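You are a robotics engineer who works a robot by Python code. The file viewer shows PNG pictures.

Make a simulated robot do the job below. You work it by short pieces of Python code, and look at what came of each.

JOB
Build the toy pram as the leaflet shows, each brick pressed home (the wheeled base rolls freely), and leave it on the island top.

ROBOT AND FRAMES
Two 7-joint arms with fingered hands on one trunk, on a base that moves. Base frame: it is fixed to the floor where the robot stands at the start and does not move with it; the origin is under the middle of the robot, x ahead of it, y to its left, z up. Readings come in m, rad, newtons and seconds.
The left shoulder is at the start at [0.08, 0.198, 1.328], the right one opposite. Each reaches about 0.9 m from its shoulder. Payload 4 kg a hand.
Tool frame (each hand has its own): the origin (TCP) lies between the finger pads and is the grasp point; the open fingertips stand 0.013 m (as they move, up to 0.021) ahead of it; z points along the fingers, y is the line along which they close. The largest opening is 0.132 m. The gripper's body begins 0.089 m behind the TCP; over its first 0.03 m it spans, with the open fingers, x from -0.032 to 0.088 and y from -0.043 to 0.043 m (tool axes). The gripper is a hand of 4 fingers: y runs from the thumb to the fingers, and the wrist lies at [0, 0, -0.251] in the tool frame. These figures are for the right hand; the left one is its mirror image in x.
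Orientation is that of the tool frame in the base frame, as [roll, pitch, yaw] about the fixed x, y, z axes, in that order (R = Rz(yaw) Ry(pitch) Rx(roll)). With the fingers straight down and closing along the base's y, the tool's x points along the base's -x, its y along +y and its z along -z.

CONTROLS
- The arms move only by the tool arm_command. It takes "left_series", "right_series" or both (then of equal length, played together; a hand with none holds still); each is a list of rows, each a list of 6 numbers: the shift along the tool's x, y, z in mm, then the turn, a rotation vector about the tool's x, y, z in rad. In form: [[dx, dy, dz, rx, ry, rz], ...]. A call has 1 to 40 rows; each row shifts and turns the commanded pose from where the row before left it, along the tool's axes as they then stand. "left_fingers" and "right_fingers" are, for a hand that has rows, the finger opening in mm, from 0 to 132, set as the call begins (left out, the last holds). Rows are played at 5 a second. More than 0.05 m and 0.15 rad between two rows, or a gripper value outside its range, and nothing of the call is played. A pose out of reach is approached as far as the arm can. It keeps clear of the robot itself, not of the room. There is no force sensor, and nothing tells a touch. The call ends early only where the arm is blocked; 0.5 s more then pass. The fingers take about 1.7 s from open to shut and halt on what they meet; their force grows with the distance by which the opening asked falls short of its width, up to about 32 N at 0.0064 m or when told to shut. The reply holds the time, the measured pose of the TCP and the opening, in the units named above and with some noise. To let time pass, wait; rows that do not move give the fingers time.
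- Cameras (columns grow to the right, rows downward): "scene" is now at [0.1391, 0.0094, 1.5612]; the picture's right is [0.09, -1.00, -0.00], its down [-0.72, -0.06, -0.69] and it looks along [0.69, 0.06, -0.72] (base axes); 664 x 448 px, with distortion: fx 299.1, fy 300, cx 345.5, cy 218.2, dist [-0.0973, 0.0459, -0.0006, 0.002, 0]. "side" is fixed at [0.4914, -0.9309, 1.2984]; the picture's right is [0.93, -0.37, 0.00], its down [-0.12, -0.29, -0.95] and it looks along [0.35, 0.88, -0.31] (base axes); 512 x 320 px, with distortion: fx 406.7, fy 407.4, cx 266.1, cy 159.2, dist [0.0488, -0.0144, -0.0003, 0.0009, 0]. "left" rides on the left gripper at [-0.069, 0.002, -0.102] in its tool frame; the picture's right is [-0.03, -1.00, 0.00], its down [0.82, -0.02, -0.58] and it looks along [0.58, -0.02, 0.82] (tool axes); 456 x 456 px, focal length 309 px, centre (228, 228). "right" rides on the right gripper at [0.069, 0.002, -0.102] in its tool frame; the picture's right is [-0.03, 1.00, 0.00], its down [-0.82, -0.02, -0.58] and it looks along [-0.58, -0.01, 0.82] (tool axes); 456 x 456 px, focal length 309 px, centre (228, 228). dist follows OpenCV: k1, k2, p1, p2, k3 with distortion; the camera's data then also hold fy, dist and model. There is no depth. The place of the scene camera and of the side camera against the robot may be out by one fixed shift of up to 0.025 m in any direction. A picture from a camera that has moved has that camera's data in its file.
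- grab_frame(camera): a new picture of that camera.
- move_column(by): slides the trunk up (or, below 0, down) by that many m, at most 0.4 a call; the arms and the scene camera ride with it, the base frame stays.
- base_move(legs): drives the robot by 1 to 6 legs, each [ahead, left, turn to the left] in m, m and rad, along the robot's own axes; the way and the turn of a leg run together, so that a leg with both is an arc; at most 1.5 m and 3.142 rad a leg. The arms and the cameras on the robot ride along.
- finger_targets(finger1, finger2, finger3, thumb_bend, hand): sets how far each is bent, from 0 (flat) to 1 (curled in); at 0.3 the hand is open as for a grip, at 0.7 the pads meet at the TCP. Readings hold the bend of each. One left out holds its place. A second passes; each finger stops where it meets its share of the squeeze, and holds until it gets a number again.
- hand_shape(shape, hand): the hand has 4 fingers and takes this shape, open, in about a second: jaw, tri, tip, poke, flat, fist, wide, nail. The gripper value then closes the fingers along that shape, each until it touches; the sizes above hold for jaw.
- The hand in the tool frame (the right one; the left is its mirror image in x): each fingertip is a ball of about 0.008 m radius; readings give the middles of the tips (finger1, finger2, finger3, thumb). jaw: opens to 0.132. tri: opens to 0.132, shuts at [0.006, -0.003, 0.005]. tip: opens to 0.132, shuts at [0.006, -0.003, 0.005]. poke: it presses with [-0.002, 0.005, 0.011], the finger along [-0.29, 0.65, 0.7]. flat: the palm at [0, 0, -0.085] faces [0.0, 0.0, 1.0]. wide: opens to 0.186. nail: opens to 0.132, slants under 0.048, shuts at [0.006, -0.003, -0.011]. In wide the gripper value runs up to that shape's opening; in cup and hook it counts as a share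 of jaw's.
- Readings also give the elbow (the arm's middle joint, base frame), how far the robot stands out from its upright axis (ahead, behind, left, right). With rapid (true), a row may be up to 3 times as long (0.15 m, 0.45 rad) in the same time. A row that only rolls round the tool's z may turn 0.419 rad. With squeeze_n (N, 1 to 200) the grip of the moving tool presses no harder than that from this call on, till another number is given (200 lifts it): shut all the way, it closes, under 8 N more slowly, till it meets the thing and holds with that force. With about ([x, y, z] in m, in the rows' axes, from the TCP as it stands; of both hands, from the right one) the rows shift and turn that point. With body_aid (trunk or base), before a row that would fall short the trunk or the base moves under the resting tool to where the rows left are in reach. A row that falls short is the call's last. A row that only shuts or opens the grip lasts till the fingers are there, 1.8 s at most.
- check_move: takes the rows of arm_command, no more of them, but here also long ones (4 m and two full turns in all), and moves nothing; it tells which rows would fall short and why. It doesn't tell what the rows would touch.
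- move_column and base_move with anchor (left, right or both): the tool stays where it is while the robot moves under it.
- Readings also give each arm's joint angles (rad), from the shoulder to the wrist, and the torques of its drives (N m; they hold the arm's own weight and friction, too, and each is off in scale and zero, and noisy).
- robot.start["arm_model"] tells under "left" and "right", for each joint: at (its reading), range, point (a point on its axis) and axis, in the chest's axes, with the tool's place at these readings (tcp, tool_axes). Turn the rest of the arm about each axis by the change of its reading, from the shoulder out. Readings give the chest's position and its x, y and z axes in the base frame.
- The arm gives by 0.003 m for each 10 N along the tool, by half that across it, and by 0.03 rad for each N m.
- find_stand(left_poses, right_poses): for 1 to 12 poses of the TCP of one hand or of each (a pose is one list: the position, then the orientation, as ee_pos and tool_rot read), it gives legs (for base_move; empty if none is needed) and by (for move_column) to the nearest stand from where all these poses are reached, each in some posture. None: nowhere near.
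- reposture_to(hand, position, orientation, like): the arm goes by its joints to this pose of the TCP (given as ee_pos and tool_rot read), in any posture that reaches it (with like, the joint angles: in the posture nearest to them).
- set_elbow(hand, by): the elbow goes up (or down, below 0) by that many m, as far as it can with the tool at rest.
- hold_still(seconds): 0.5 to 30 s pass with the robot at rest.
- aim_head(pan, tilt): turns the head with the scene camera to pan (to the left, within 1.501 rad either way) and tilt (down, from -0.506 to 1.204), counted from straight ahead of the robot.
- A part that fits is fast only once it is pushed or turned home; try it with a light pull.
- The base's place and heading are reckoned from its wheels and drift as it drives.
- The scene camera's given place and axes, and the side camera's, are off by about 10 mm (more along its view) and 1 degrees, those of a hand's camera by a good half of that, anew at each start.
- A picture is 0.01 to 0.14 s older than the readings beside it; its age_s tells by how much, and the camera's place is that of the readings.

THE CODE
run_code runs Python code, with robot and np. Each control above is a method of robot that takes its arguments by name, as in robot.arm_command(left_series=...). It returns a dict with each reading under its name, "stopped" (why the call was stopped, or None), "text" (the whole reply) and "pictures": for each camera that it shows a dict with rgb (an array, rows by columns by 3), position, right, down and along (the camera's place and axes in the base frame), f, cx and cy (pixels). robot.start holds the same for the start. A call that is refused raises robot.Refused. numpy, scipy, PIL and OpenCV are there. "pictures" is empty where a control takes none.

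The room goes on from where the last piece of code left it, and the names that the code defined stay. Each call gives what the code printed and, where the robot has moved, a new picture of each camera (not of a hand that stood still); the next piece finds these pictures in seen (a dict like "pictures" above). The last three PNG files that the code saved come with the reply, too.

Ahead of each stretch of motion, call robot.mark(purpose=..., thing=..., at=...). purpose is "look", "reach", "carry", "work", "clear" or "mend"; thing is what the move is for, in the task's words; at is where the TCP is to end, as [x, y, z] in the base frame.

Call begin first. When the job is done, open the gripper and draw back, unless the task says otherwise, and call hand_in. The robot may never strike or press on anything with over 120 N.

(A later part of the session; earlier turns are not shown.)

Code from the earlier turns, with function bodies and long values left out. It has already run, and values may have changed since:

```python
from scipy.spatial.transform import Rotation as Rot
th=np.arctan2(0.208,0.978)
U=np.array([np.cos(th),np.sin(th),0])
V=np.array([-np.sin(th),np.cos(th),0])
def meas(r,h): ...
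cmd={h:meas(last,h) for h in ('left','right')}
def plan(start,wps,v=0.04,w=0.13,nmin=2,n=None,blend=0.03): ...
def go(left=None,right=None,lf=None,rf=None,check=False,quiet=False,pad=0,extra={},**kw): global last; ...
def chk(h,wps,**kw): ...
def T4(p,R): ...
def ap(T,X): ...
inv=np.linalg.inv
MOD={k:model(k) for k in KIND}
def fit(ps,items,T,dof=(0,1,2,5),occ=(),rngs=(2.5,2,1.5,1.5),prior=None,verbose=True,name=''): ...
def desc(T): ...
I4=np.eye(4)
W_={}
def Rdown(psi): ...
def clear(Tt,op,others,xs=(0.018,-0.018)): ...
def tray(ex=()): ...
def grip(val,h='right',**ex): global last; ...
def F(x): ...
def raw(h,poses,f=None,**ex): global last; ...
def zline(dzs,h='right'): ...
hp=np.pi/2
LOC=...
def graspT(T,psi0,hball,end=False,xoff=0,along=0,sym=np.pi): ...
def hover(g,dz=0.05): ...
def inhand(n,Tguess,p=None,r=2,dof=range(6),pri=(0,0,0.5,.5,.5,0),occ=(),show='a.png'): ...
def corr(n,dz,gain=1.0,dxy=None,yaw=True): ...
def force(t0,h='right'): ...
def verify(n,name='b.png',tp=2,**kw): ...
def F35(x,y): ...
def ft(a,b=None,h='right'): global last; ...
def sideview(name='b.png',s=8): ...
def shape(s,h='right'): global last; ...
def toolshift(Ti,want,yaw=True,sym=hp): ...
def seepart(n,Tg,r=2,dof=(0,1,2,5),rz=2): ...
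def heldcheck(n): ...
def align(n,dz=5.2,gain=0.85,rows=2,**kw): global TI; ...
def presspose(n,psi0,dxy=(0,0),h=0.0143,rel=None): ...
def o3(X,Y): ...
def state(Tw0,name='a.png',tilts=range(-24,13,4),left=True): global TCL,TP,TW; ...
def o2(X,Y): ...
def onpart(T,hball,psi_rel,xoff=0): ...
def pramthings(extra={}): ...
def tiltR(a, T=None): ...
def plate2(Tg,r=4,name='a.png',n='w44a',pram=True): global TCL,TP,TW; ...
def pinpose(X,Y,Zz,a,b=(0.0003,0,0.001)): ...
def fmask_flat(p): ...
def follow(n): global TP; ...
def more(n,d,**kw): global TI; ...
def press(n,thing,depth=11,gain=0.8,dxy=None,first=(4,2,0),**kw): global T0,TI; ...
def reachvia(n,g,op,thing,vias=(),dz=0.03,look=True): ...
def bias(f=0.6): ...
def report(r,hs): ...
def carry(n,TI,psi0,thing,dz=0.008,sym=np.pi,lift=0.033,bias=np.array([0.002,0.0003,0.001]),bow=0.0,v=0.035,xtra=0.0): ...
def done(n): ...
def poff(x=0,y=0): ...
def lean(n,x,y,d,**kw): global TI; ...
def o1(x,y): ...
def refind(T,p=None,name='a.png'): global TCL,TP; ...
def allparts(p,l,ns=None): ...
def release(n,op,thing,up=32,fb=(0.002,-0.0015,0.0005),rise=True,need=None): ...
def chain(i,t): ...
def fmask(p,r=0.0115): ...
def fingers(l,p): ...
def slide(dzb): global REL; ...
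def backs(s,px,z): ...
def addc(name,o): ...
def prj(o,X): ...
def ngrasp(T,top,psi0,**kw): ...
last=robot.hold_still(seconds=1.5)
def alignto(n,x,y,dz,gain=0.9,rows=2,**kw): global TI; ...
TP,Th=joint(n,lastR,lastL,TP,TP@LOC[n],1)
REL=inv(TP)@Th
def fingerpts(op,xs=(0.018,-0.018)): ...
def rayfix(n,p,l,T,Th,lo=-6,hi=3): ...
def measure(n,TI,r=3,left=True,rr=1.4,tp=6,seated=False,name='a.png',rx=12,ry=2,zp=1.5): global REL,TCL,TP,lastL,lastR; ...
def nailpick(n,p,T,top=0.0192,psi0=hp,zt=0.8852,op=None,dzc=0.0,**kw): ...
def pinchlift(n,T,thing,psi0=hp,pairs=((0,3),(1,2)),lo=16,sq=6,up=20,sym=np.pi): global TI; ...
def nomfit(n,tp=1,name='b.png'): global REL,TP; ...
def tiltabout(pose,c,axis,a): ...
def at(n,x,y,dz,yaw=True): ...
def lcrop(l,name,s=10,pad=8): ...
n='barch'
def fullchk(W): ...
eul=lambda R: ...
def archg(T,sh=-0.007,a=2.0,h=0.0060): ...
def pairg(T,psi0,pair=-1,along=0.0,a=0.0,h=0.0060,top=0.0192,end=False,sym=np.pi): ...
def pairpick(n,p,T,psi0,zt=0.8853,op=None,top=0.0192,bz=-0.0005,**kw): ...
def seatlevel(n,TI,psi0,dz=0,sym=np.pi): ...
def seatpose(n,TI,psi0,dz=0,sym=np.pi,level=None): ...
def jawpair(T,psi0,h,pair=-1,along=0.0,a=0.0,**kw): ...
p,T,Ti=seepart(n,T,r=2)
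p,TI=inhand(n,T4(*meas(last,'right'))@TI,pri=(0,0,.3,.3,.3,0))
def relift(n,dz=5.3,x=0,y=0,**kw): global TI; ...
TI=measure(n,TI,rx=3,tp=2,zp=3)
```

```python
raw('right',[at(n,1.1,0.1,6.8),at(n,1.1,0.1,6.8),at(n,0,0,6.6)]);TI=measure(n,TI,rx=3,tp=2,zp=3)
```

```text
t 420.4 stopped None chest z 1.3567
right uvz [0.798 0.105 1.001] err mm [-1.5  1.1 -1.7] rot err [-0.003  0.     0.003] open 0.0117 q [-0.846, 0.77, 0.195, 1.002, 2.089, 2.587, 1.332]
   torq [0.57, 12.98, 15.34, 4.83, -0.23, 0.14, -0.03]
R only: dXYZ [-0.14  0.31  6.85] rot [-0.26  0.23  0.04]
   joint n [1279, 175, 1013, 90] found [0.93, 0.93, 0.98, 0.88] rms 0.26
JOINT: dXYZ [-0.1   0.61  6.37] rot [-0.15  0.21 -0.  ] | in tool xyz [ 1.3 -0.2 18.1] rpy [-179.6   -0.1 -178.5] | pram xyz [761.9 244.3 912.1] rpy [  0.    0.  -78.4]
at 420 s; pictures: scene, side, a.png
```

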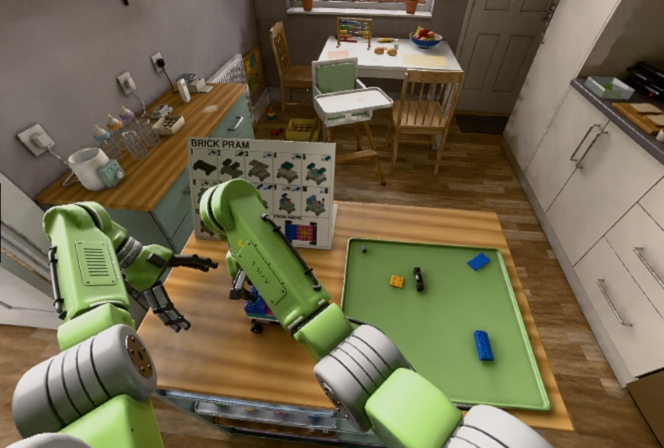

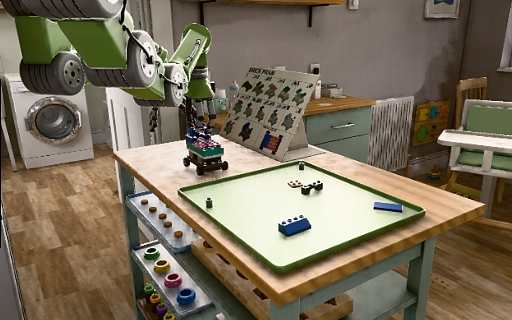

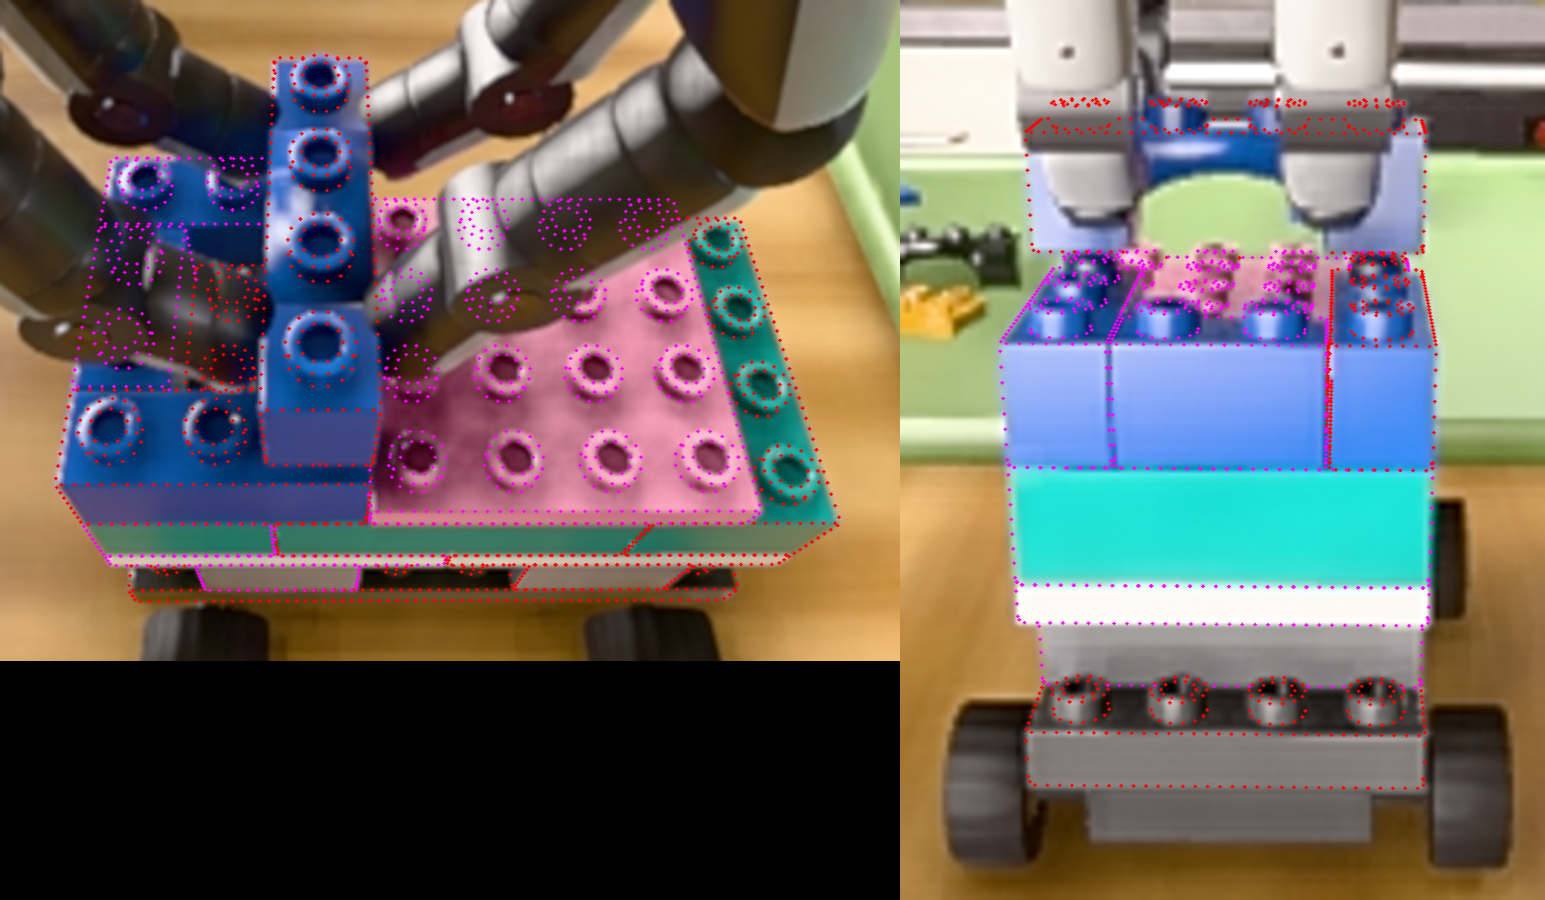

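```python
robot.mark(purpose='work',thing='blue arch',at=F(corr(n,0)[0]));T0=list(last['right_joint torques'])
raw('right',[at(n,-0.5,0.4,d) for d in (4.5,2.5,0.5)]);print('F',force(T0));TI=measure(n,TI,rx=3,tp=2,zp=3)
```

```text
t 421.2 stopped None chest z 1.3568
right uvz [0.798 0.106 0.999] err mm [-1.3  1.9  2.1] rot err [ 0.001 -0.004  0.004] open 0.0117 q [-0.848, 0.77, 0.187, 1.007, 2.101, 2.569, 1.346]
   torq [0.51, 11.2, 12.62, 4.14, -0.02, 0.29, -0.04]
F 3.956496270338207
R only: dXYZ [-0.89 -0.04  5.03] rot [0.08 0.4  0.42]
   joint n [1271, 173, 929, 90] found [0.92, 0.96, 0.97, 0.93] rms 0.27
JOINT: dXYZ [-0.83  0.34  4.38] rot [0.15 0.35 0.47] | in tool xyz [ 1.2 -0.1 18. ] rpy [-179.7   -0.1 -178.9] | pram xyz [762.4 245.  912.1] rpy [  0.    0.  -78.4]
at 421 s; pictures: scene, side, a.png
```

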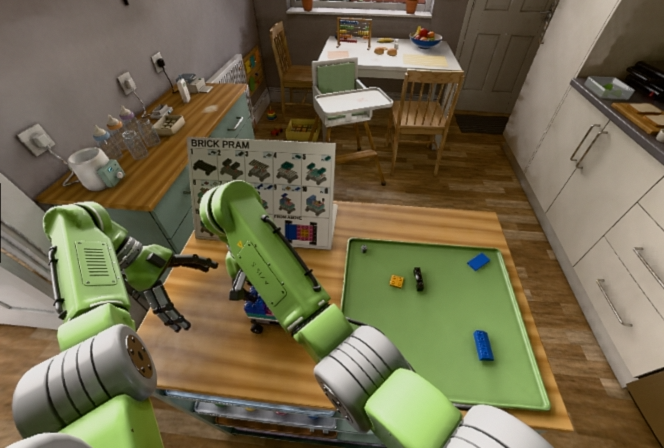

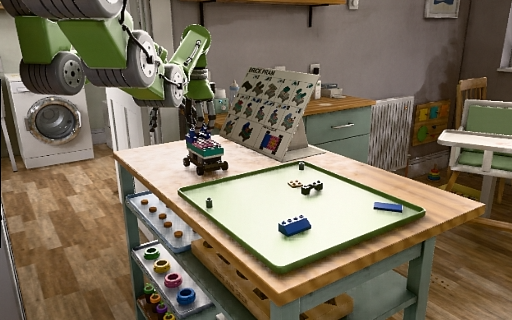

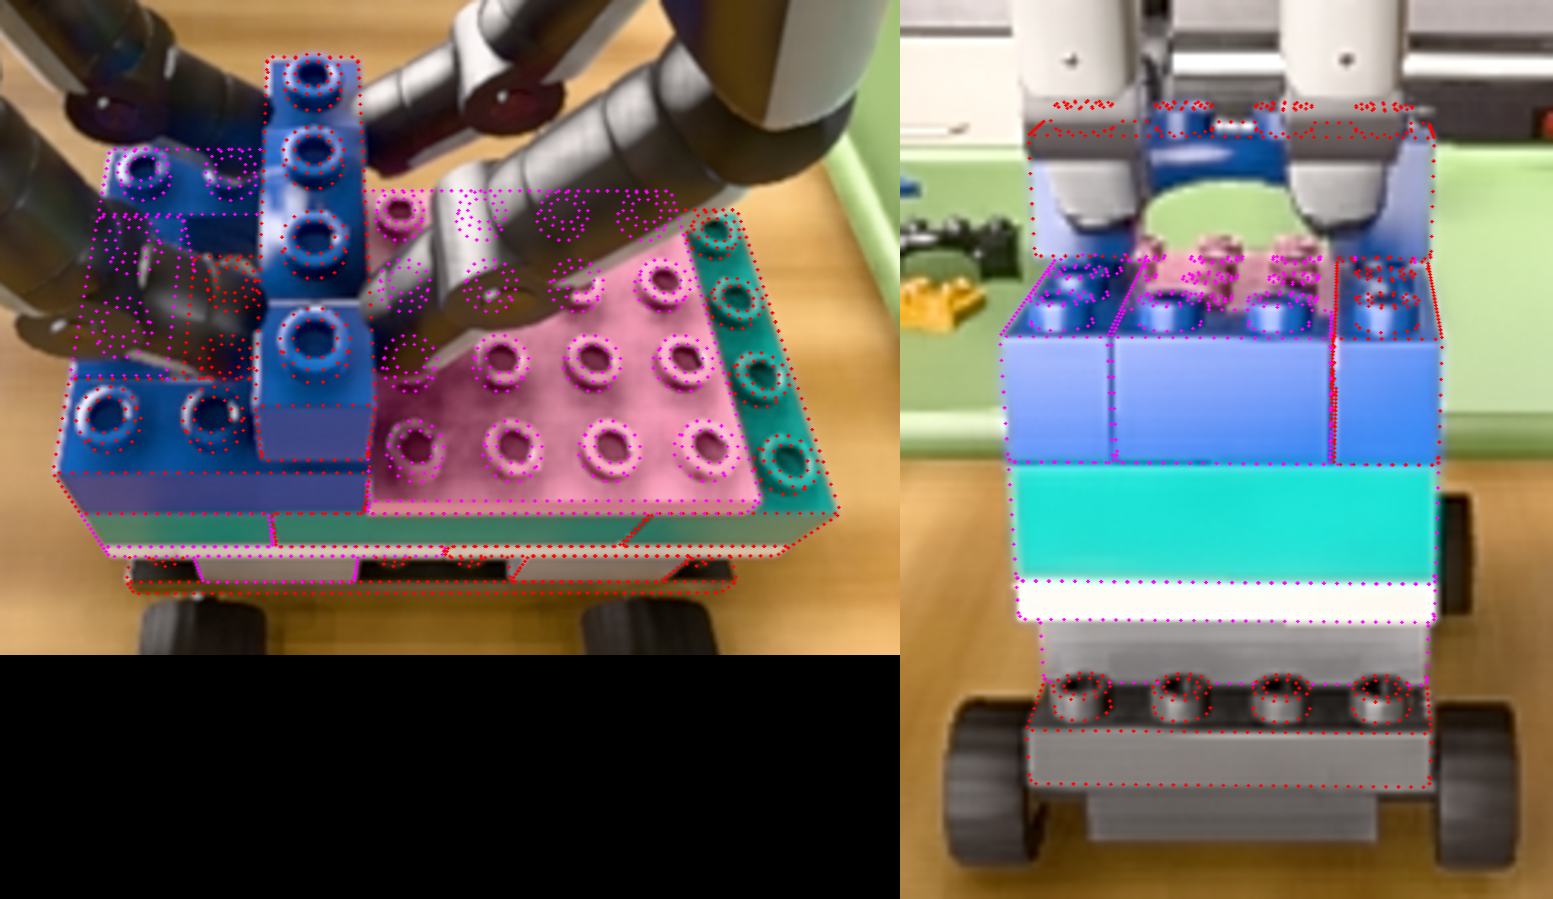

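```python
p0,R0=cmd['right'];Q=lambda a:Rot.from_euler('z',a,degrees=True).as_matrix()@R0
d=lambda x,y,z:p0+TP[:3,:3]@np.array([x,y,z])*1e-3
raw('right',[(d(0.4,-0.3,1.2),Q(-0.4)),(d(1.0,-0.6,1.2),Q(-0.6)),(d(1.0,-0.5,-1),Q(-0.55)),(d(1.0,-0.5,-3.5),Q(-0.5))]);print('F',force(T0));TI=measure(n,TI,rx=3,tp=2,zp=3,rr=2.1)
```

```text
t 422.3 stopped None chest z 1.3551
right uvz [0.799 0.106 0.998] err mm [-0.3  2.6  5.4] rot err [0.001 0.    0.003] open 0.0116 q [-0.846, 0.771, 0.18, 1.009, 2.11, 2.56, 1.361]
   torq [0.94, 8.5, 10.24, 2.82, -0.22, 0.34, -0.15]
F 8.80945349888859
R only: dXYZ [-0.52 -0.44  4.59] rot [-1.5   0.32 -0.48]
   joint n [1256, 171, 922, 90] found [0.93, 0.95, 0.97, 0.89] rms 0.28
JOINT: dXYZ [-0.49 -0.12  4.09] rot [-1.36  0.29 -0.44] | in tool xyz [ 1.7 -0.  17.5] rpy [-179.8   -1.4 -178.6] | pram xyz [762.9 245.1 912.7] rpy [  0.    0.  -78.4]
at 422 s; pictures: scene, side, a.png
```

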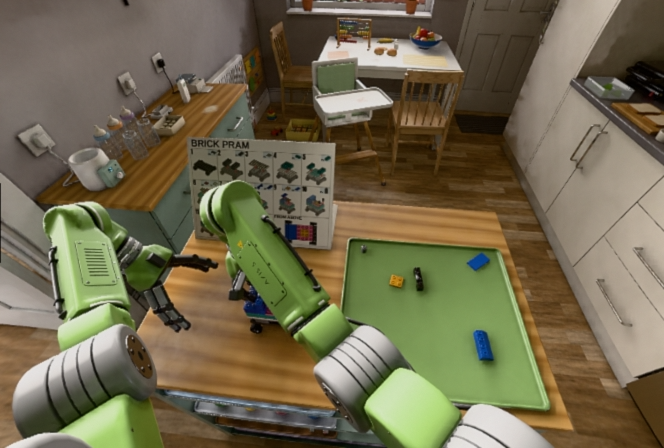

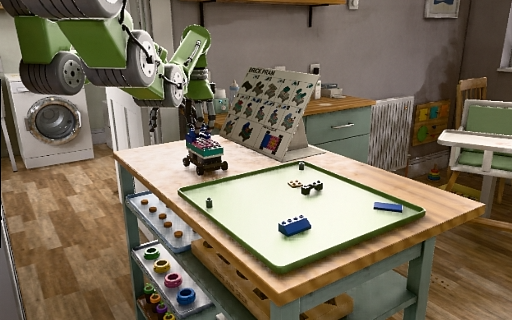

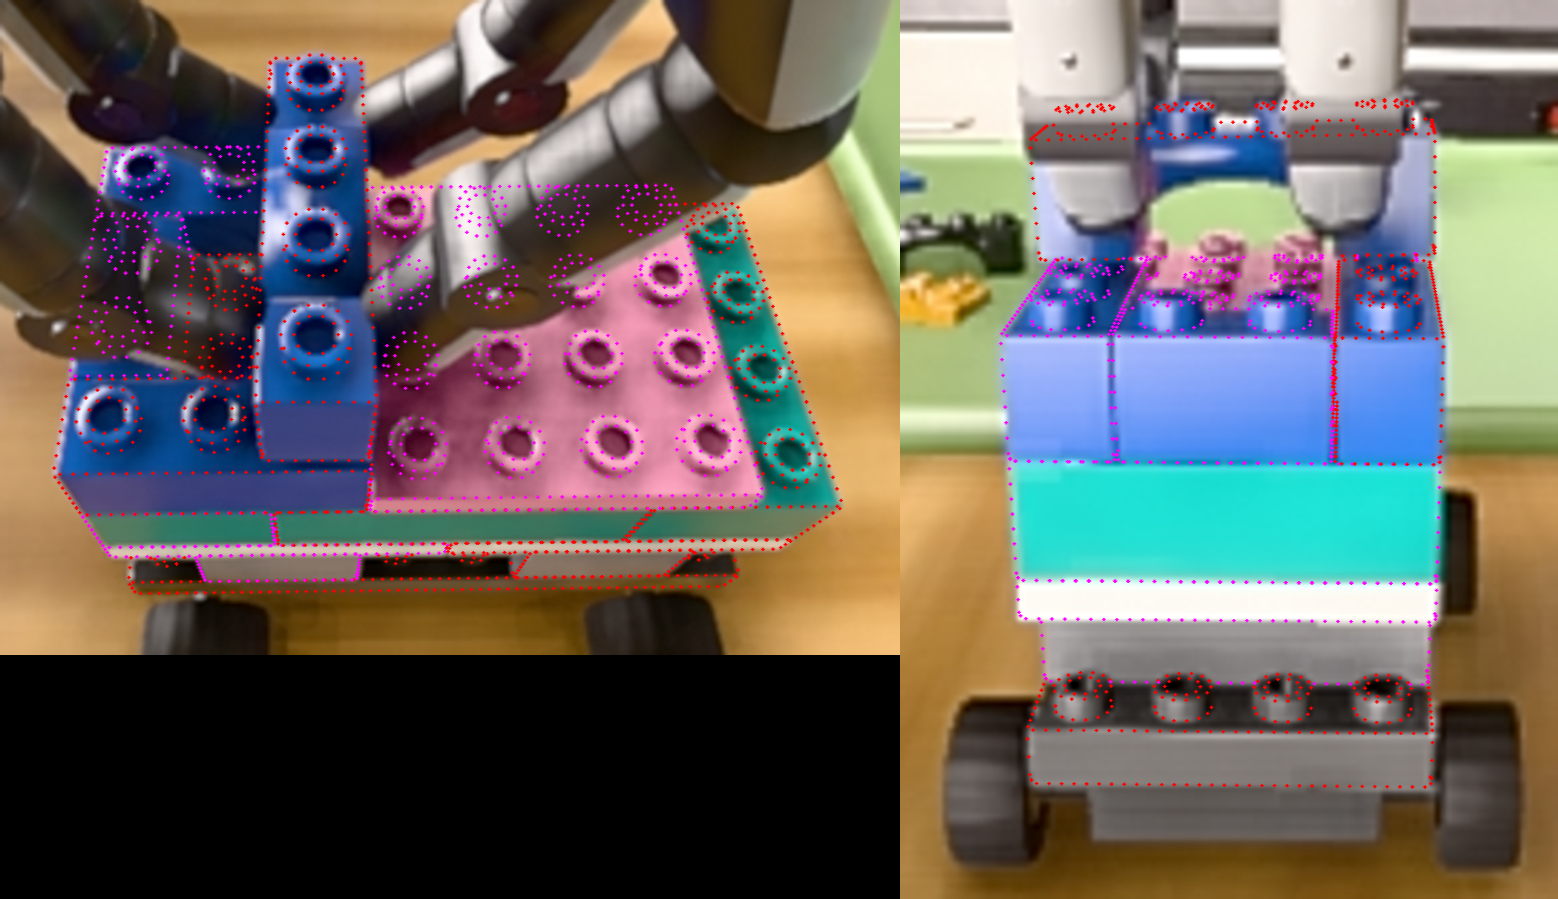

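```python
p0,R0=cmd['right'];c=ap(TP,np.array([-0.024,0.024,0.064]))
def rotz(pose,c,a,dz=0):
    Qz=Rot.from_euler('z',a,degrees=True).as_matrix();cc=np.r_[c[:2],pose[0][2]];return cc+Qz@(pose[0]-cc)+[0,0,dz*1e-3],Qz@pose[1]
raw('right',[rotz((p0,R0),c,0.5,1.0),rotz((p0,R0),c,1.0,1.0),rotz((p0,R0),c,1.0,-1.0)]);print('F',force(T0));TI=measure(n,TI,rx=3,tp=1,zp=2,rr=2.1)
```

```text
t 423.1 stopped None chest z 1.3564
right uvz [0.798 0.105 0.994] err mm [-1.7  2.4  1.9] rot err [ 0.001 -0.006 -0.001] open 0.0116 q [-0.848, 0.759, 0.183, 1.018, 2.108, 2.557, 1.349]
   torq [0.7, 11.01, 13.13, 3.73, -0.26, -0.02, -0.16]
F 3.960258499845675
R only: dXYZ [ 0.02 -1.59  1.83] rot [-1.19  0.14  0.39]
   joint n [1230, 172, 801, 72] found [0.91, 0.89, 0.95, 0.94] rms 0.28
JOINT: dXYZ [ 0.1   0.18 -0.17] rot [-0.14 -0.03  0.48] | in tool xyz [ 1.  -0.2 18.1] rpy [ 180.    -0.5 -178.6] | pram xyz [761.9 245.  911.8] rpy [  0.    0.  -78.5]
at 423 s; pictures: scene, right, side, a.png
```

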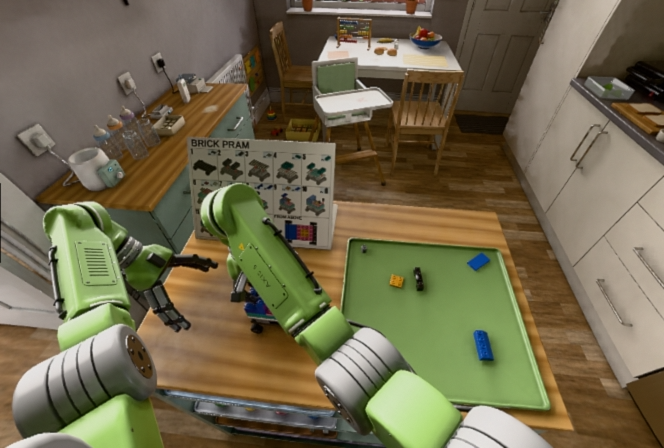

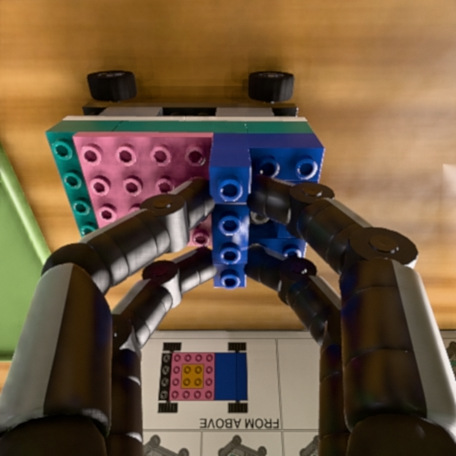

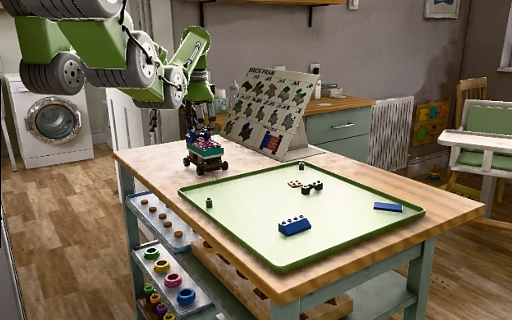

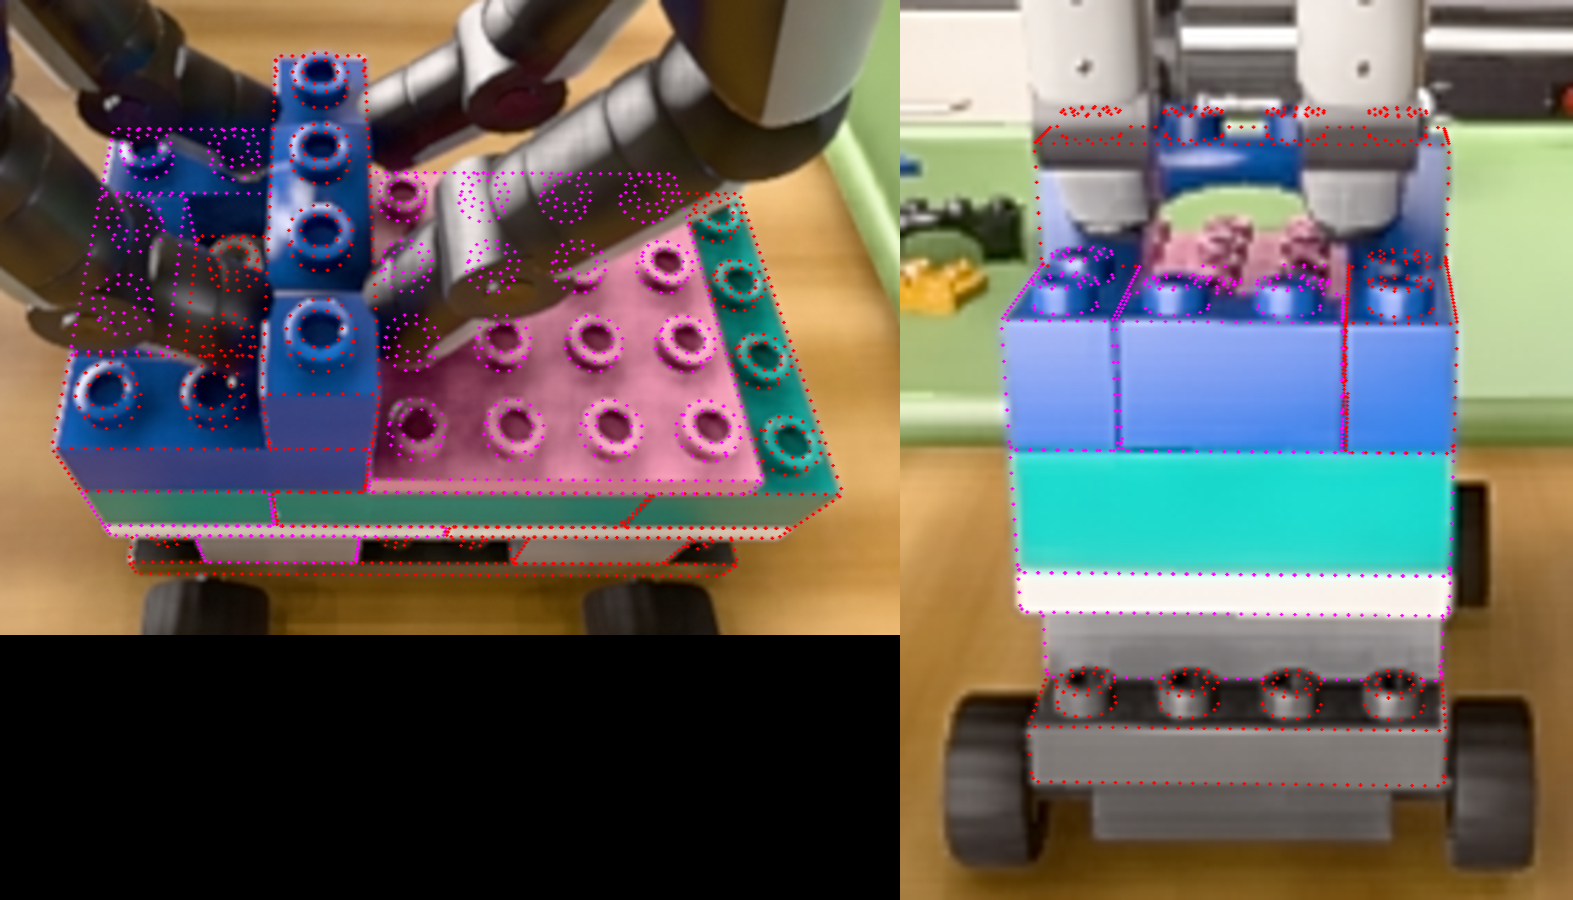

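```python
raw('right',zline([-2,-4.5]));print('F',force(T0),last['right_fingertips'])
ok=release(n,28,'blue arch',up=30)
if ok: verify(n,rx=6,tp=1,name='a.png');nomfit(n)
```

```text
t 424.0 stopped None chest z 1.3564
right uvz [0.797 0.105 0.994] err mm [-2.2  1.9  6.7] rot err [ 0.007 -0.008 -0.001] open 0.0117 q [-0.848, 0.764, 0.173, 1.019, 2.124, 2.538, 1.365]
   torq [0.87, 7.57, 7.21, 1.99, -0.24, -0.13, -0.14]
F 12.259610863106051 [[0.0179, 0.0123, 0.0037], [-0.0179, 0.0121, 0.0048], [-0.0179, -0.013, 0.0032], [0.018, -0.0116, 0.0043]]
t 424.5 stopped None chest z 1.3559
right uvz [0.798 0.103 0.993] err mm [ 0.  -0.4 -1.2] rot err [-0.002 -0.004 -0.001] open 0.0117 q [-0.848, 0.759, 0.185, 1.016, 2.107, 2.56, 1.347]
   torq [0.33, 12.27, 14.85, 4.29, -0.43, 0.03, -0.23]
t 426.4 stopped None chest z 1.3561
right uvz [0.795 0.103 0.995] err mm [-3.2 -0.2 -1.1] rot err [-0.002 -0.004  0.004] open 0.0299 q [-0.85, 0.75, 0.192, 1.021, 2.098, 2.569, 1.339]
   torq [0.71, 13.05, 15.51, 4.93, -0.24, 0.19, -0.06]
tips [ 22.4  21.5 -22.6 -21.5]
t 427.6 stopped None chest z 1.3561
right uvz [0.797 0.105 1.024] err mm [-2.   1.6 -1.5] rot err [-0.001 -0.006  0.004] open 0.0295 q [-0.85, 0.752, 0.281, 0.981, 1.991, 2.693, 1.234]
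   torq [0.49, 13.12, 15.47, 4.87, -0.26, 0.25, -0.15]
R only: dXYZ [ 0.76 -1.59  2.22] rot [-1.25 -1.65  0.18]
   joint n [1460, 258, 826, 176] found [0.94, 0.95, 0.96, 0.96] rms 0.29
JOINT: dXYZ [ 0.81 -0.2   0.18] rot [-0.6 -1.9  0.1] | in tool xyz [ 0.9  3.1 47.1] rpy [ 178.2   -1.  -178.1] | pram xyz [761.3 248.5 913. ] rpy [  0.    0.  -78.3]
   joint n [1466, 241, 821, 180] found [0.94, 0.93, 0.97, 0.93] rms 0.29
from nominal: dXYZ [ 0.22  0.04 -0.15] rot [-0.11 -0.18  0.39]
at 428 s; pictures: scene, right, side, a.png, b.png
```

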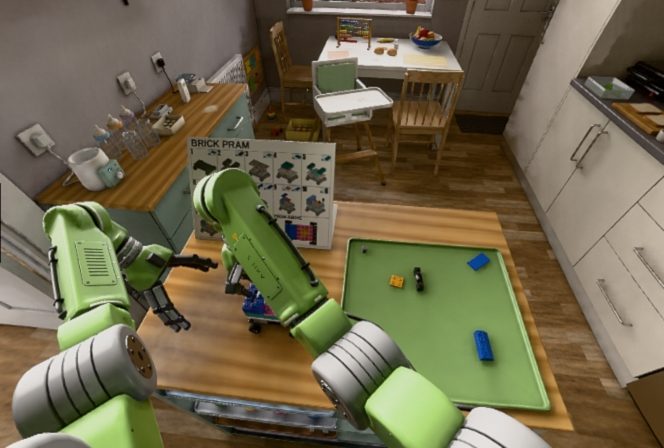

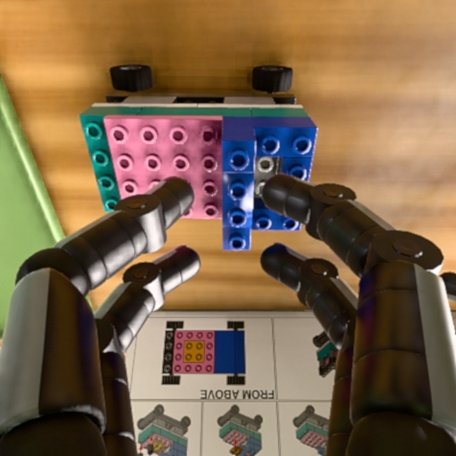

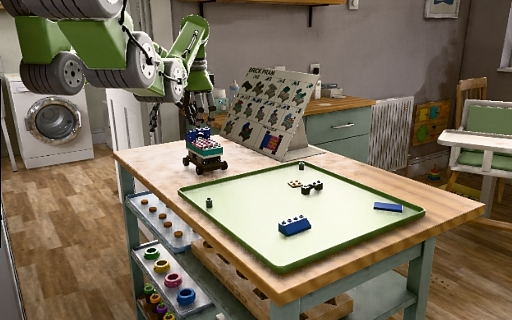

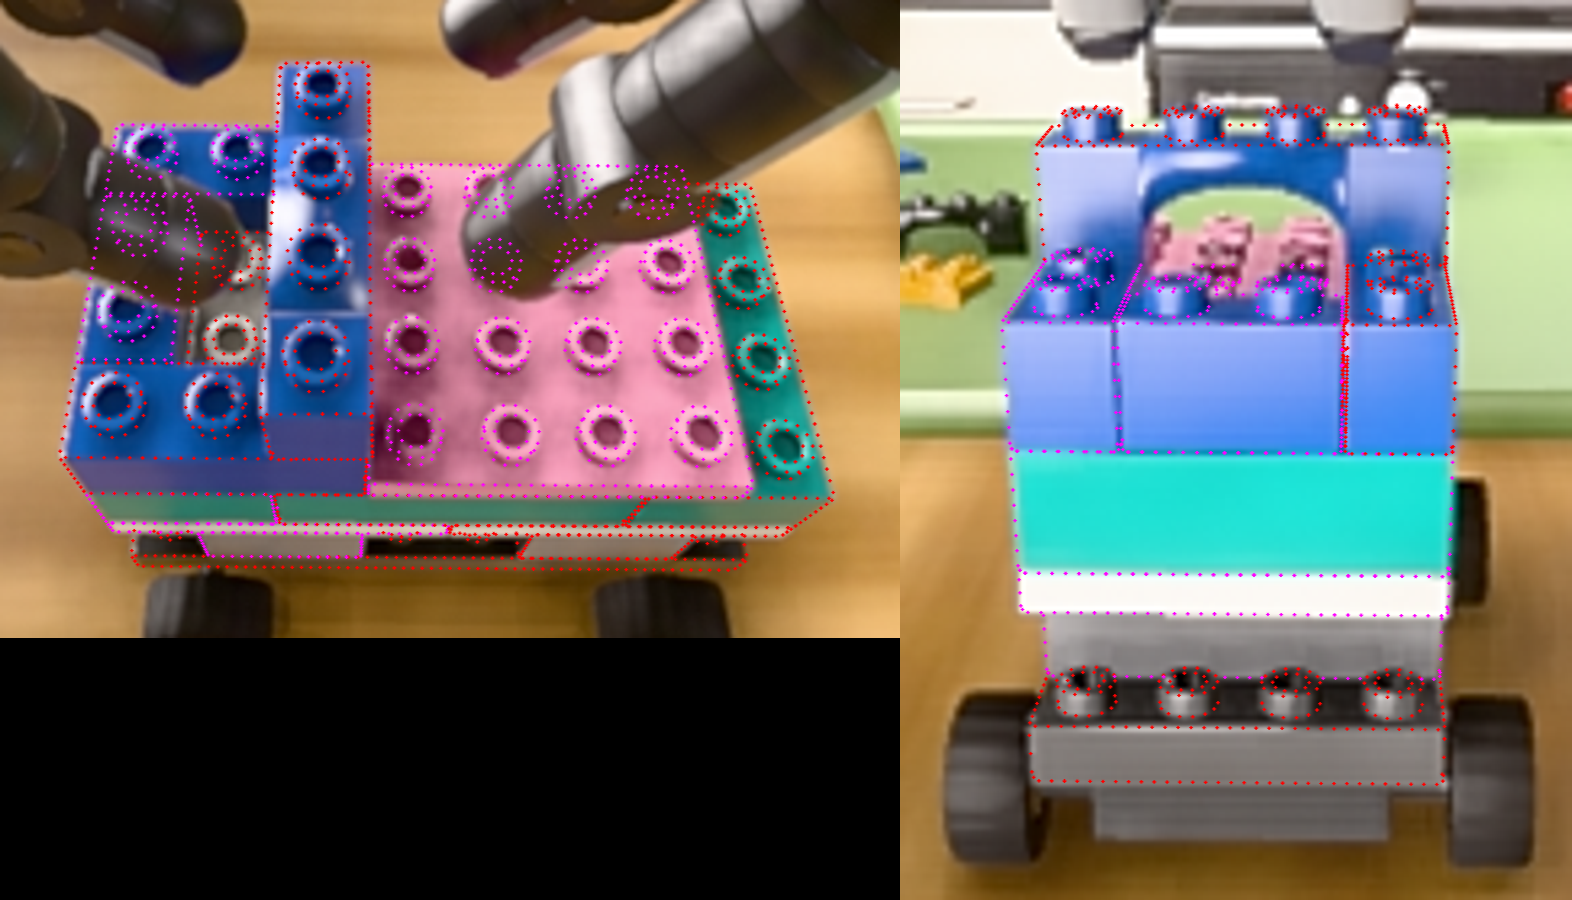

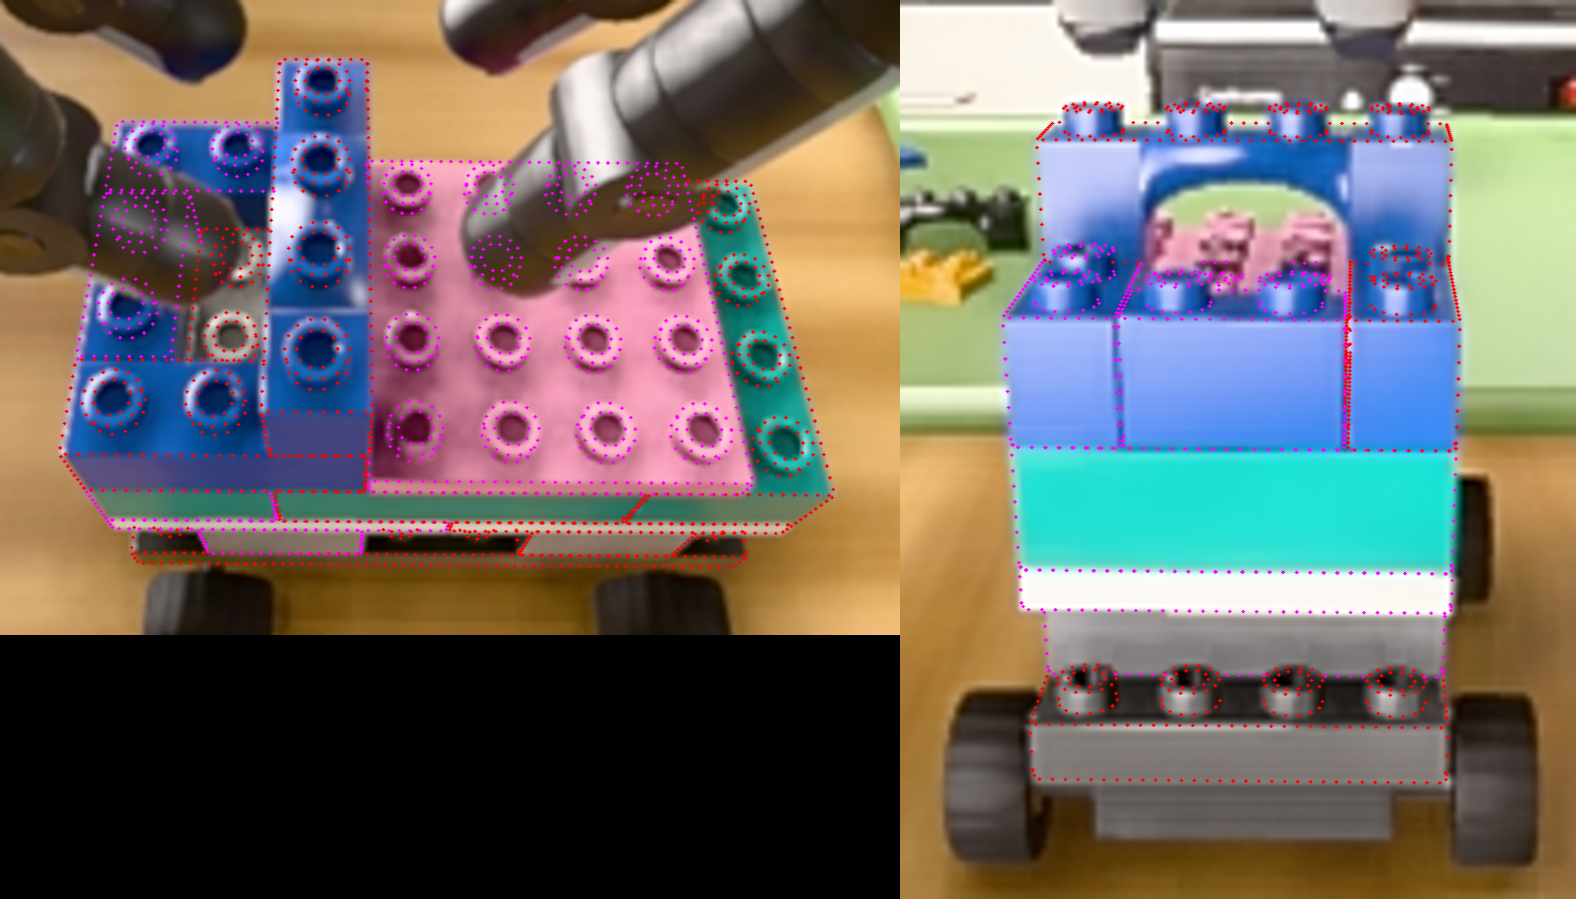

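```python
done('barch');n='slope'
X=MOD['slope']['X'];print('stud y',np.round(X[X[:,2]>0.021][:,1].mean()*1000,1),'box',MOD['slope']['box'])
def slopeg(T):
    g=graspT(T,-hp,0.012,end=True,xoff=0.018-0.001);return g
g=slopeg(W_[n]);TIg=inv(T4(*g))@W_[n];print(g[0]@U,g[0]@V,g[0][2],np.degrees(np.arctan2(-g[1][1,0],-g[1][0,0])-th),desc(TIg),clear(T4(*g),0.08,tray([n])))
t=seatpose(n,TIg,hp,0,2*np.pi);print('seat',t[0]@U,t[0]@V,t[0][2],np.degrees(np.arctan2(-t[1][1,0],-t[1][0,0])-th),ap(inv(TP),ap(T4(*t),np.array([0.018,0.039,0.005])))*1000,clear(T4(*t),0.062,pramthings(),xs=(0.018,)),clear(T4(*t),0.0,pramthings(),xs=(-0.018,)))
print(chk('right',[hover(t,0.032),hover(t,-0.016)]))
vias=[(0.83*U+0.0*V+np.array([0,0,1.018]),Rdown(np.radians(-15))),(0.83*U-0.25*V+np.array([0,0,0.965]),Rdown(np.radians(-60)))]
res=reachvia(n,g,80,'blue slope',vias,dz=0.03)
```

```text
built ['base', 'greyA', 'greyB', 'w44a', 'w44b', 'tealD', 'tealB', 'tealA', 'tealC', 'pink', 'w22', 'b13a', 'b13b', 'b12', 'barch']
stud y 8.0 box [((-0.0317, 0, 0), (0.0317, 0.0157, 0.0192)), ((-0.0317, -0.0157, 0), (0.0317, 0, 0.0034)), ((-0.0317, -0.011774999999999999, 0), (0.0317, 0, 0.007349999999999999)), ((-0.0317, -0.00785, 0), (0.0317, 0, 0.0113)), ((-0.0317, -0.003925, 0), (0.0317, 0, 0.01525))]
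0.7676027451086876 -0.4176615875877541 0.9019121819388435 -88.38428657455309 xyz [17.  0. 17.] rpy [180.   0.  90.] [(136.2, 'karch'), (141.6, 'tile'), (189.6, 'yel')]
seat 0.7967236008022799 0.149672365931164 0.9940584738636499 89.68497404323398 [-47. -39.  76.] [(5.6, 'b13a'), (5.6, 'b13b'), (8.3, 'barch')] [(14.2, 'b12'), (15.6, 'b13a'), (15.6, 'b13b')]
(15, 'every row is in reach')
(16, 'every row is in reach')
path clear (9.3, 'barch')
t 431.4 stopped None chest z 1.356
right uvz [ 0.766 -0.42   0.934] err mm [-0.7 -2.5  2. ] rot err [-0.002  0.001 -0.001] open 0.0779 q [0.265, -0.267, 0.862, 1.463, 1.854, 2.852, 1.548]
slope xyz [ 831.8 -234.2  884.9] rpy [ 0.   0.  14.1] n 315 rms 0.48 found 0.85
 was xyz [ 833.7 -232.3  884.9] rpy [ 0.   0.  13.6]
at 431 s; pictures: scene, right, side, a.png
```

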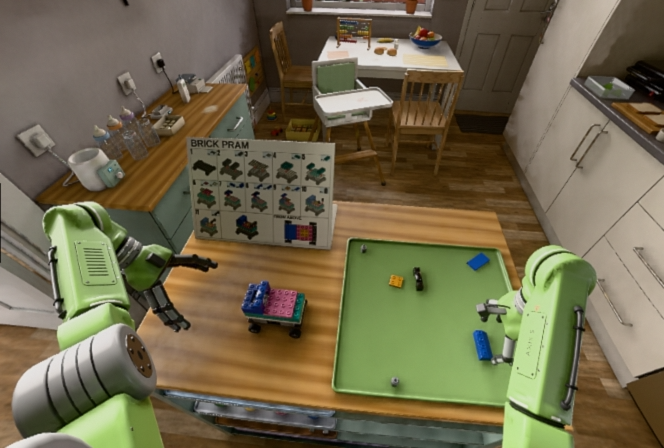

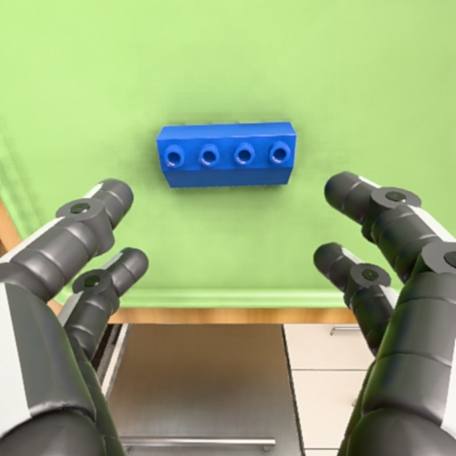

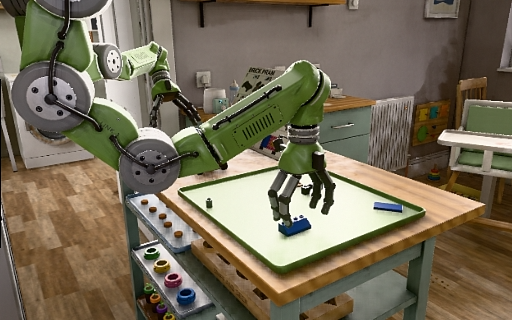

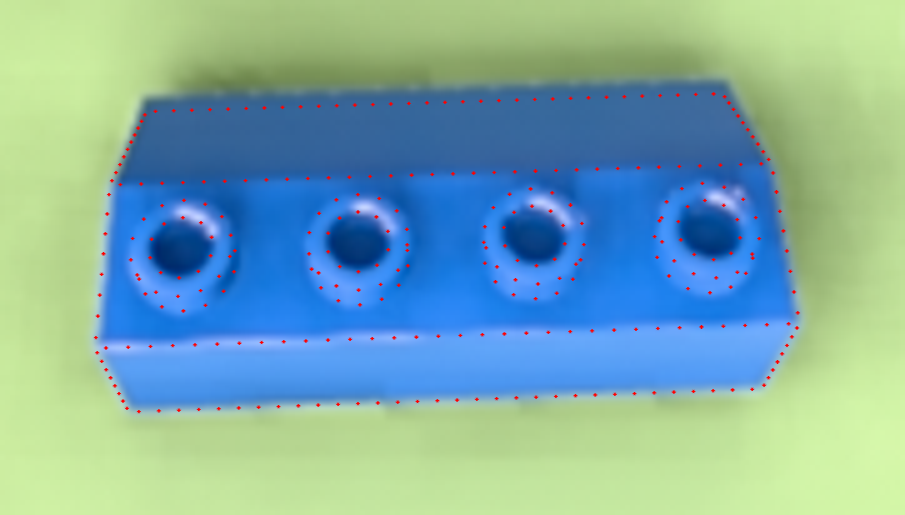

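```python
M0={k_:(v.copy() if hasattr(v,'copy') else v) for k_,v in MOD['slope'].items()}
def settoe(t):
    X=M0['X'].copy();Tn=M0['T'].copy();y=X[:,1];zl=0.0192+(0.0192-0.0034)*y/0.0157;zn=0.0192+(0.0192-t)*y/0.0157
    m=(y<-1e-5)&(X[:,2]>1e-4);X[m,2]*=zn[m]/zl[m]
    sl=m&(np.abs(Tn[:,1])>.1)&(np.abs(Tn[:,2])>.1);d=np.array([0,0.0157,0.0192-t]);Tn[sl]=d/np.linalg.norm(d)
    MOD['slope']['X']=X;MOD['slope']['T']=Tn
    MOD['slope']['box']=[M0['box'][0]]+[((-0.0317,-0.0157*f,0),(0.0317,0,0.0192-(0.0192-t)*f)) for f in (1,.75,.5,.25)]
for t_ in (0.0034,0.005,0.0064,0.008,0.0096):
    settoe(t_);Tf=fit(p,[('slope',I4)],T,dof=(0,1,2,5),name=str(t_),rngs=(1.5,1.5))
```

```text
0.0034 xyz [1032.7 -260.   884.9] rpy [ 0.   0.  13.6] n 164 rms 0.30 found 0.26
0.005 xyz [1032.9 -260.2  885.2] rpy [ 0.  0. 13.] n 163 rms 0.30 found 0.28
0.0064 xyz [1032.9 -260.1  884.6] rpy [ 0.   0.  13.3] n 163 rms 0.29 found 0.26
0.008 xyz [1032.6 -260.2  885.5] rpy [ 0.  0. 13.] n 162 rms 0.30 found 0.25
0.0096 xyz [1032.8 -260.2  885.5] rpy [ 0.  0. 13.] n 162 rms 0.29 found 0.27
at 431 s; pictures: none, as the robot has not moved
```

```python
p,T=res
for t_ in (0.0034,0.005,0.0064,0.008,0.0096):
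    settoe(t_);Tf=fit(p,[('slope',I4)],T,dof=(0,1,2,5),name=str(t_),rngs=(1.5,1.5))
```

```text
0.0034 xyz [ 831.8 -234.2  884.9] rpy [ 0.   0.  14.1] n 309 rms 0.47 found 0.85
0.005 xyz [ 831.8 -234.2  884.9] rpy [ 0.   0.  14.1] n 309 rms 0.52 found 0.91
0.0064 xyz [ 831.8 -234.2  884.8] rpy [ 0.  0. 14.] n 309 rms 0.45 found 0.97
0.008 xyz [ 831.9 -234.4  884.2] rpy [ 0.  0. 14.] n 309 rms 0.49 found 0.97
0.0096 xyz [ 831.9 -234.3  884.5] rpy [ 0.  0. 14.] n 309 rms 0.49 found 0.86
at 431 s; pictures: none, as the robot has not moved
```

```python
settoe(0.0064);T=fit(p,[('slope',I4)],T,dof=(0,1,2,5),name=n);W_[n]=T
g=slopeg(T);b=bias(0.6);b[2]=-0.0003;g=(g[0]+b,g[1])
go(right=[g],rf=76,v=0.02)
p,T,Ti=seepart(n,T,r=2)
if abs(Ti[0,3]-0.017)<0.0025 and abs(Ti[1,3])<0.003:
    grip(34);p,TI=inhand(n,T,pri=(0,0,.5,.5,.5,0),show='b.png')
    robot.mark(purpose='carry',thing='blue slope',at=F(seatpose(n,TI,hp,0,2*np.pi)[0]))
    raw('right',plan(cmd['right'],zline([16]),v=0.012));print(last['right_fingertips'])
    p,TI=inhand(n,T4(*meas(last,'right'))@TI,pri=(0,0,.3,.3,.3,0))
```

```text
slope xyz [ 831.8 -234.2  884.8] rpy [ 0.   0.  14.1] n 309 rms 0.45 found 0.97
t 433.2 stopped None chest z 1.356
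right uvz [ 0.766 -0.418  0.902] err mm [ 0.2 -0.4  0.1] rot err [-0.003 -0.003  0.002] open 0.0765 q [0.26, -0.185, 0.625, 1.578, 1.986, 2.705, 1.677]
slope xyz [ 832.6 -234.2  884.7] rpy [ 0.   0.  14.2] n 309 rms 0.41 found 0.96
  in tool xyz [16.  -0.1 16.8] rpy [-179.8   -0.1   90. ] 0.0765
t 434.5 stopped None chest z 1.356
right uvz [ 0.766 -0.418  0.902] err mm [ 0.3 -0.4  0.2] rot err [-0.003 -0.003  0.002] open 0.0444 q [0.26, -0.185, 0.625, 1.578, 1.986, 2.705, 1.677]
[[0.0181, 0.0368, 0.0046], [-0.018, 0.0049, -0.0028], [-0.0172, -0.0047, -0.0033], [0.0183, -0.0354, 0.0049]] [0.52, 0.74, 0.73, 0.53]
held slope xyz [ 833.  -234.3  885.6] rpy [-0.4  0.4 14.2] n 257 rms 0.41 found 0.95
  in tool xyz [15.7  0.2 16.1] rpy [179.9  -0.5  90. ]
t 435.6 stopped None chest z 1.356
right uvz [ 0.766 -0.418  0.918] err mm [0.1 0.2 0.5] rot err [-0.003 -0.003  0.002] open 0.0439 q [0.258, -0.22, 0.724, 1.539, 1.915, 2.786, 1.607]
   torq [0.65, 4.86, 13.57, 4.36, -0.3, 0.35, -0.13]
[[0.0181, 0.0368, 0.0046], [-0.018, 0.0049, -0.0028], [-0.0181, -0.0044, -0.0014], [0.0183, -0.0354, 0.0049]]
held slope xyz [ 833.3 -233.8  901.7] rpy [-0.5  0.3 14.4] n 258 rms 0.42 found 0.94
  in tool xyz [15.6  0.6 16.2] rpy [179.8  -0.4  89.8]
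at 436 s; pictures: scene, right, side, b.png, a.png
```

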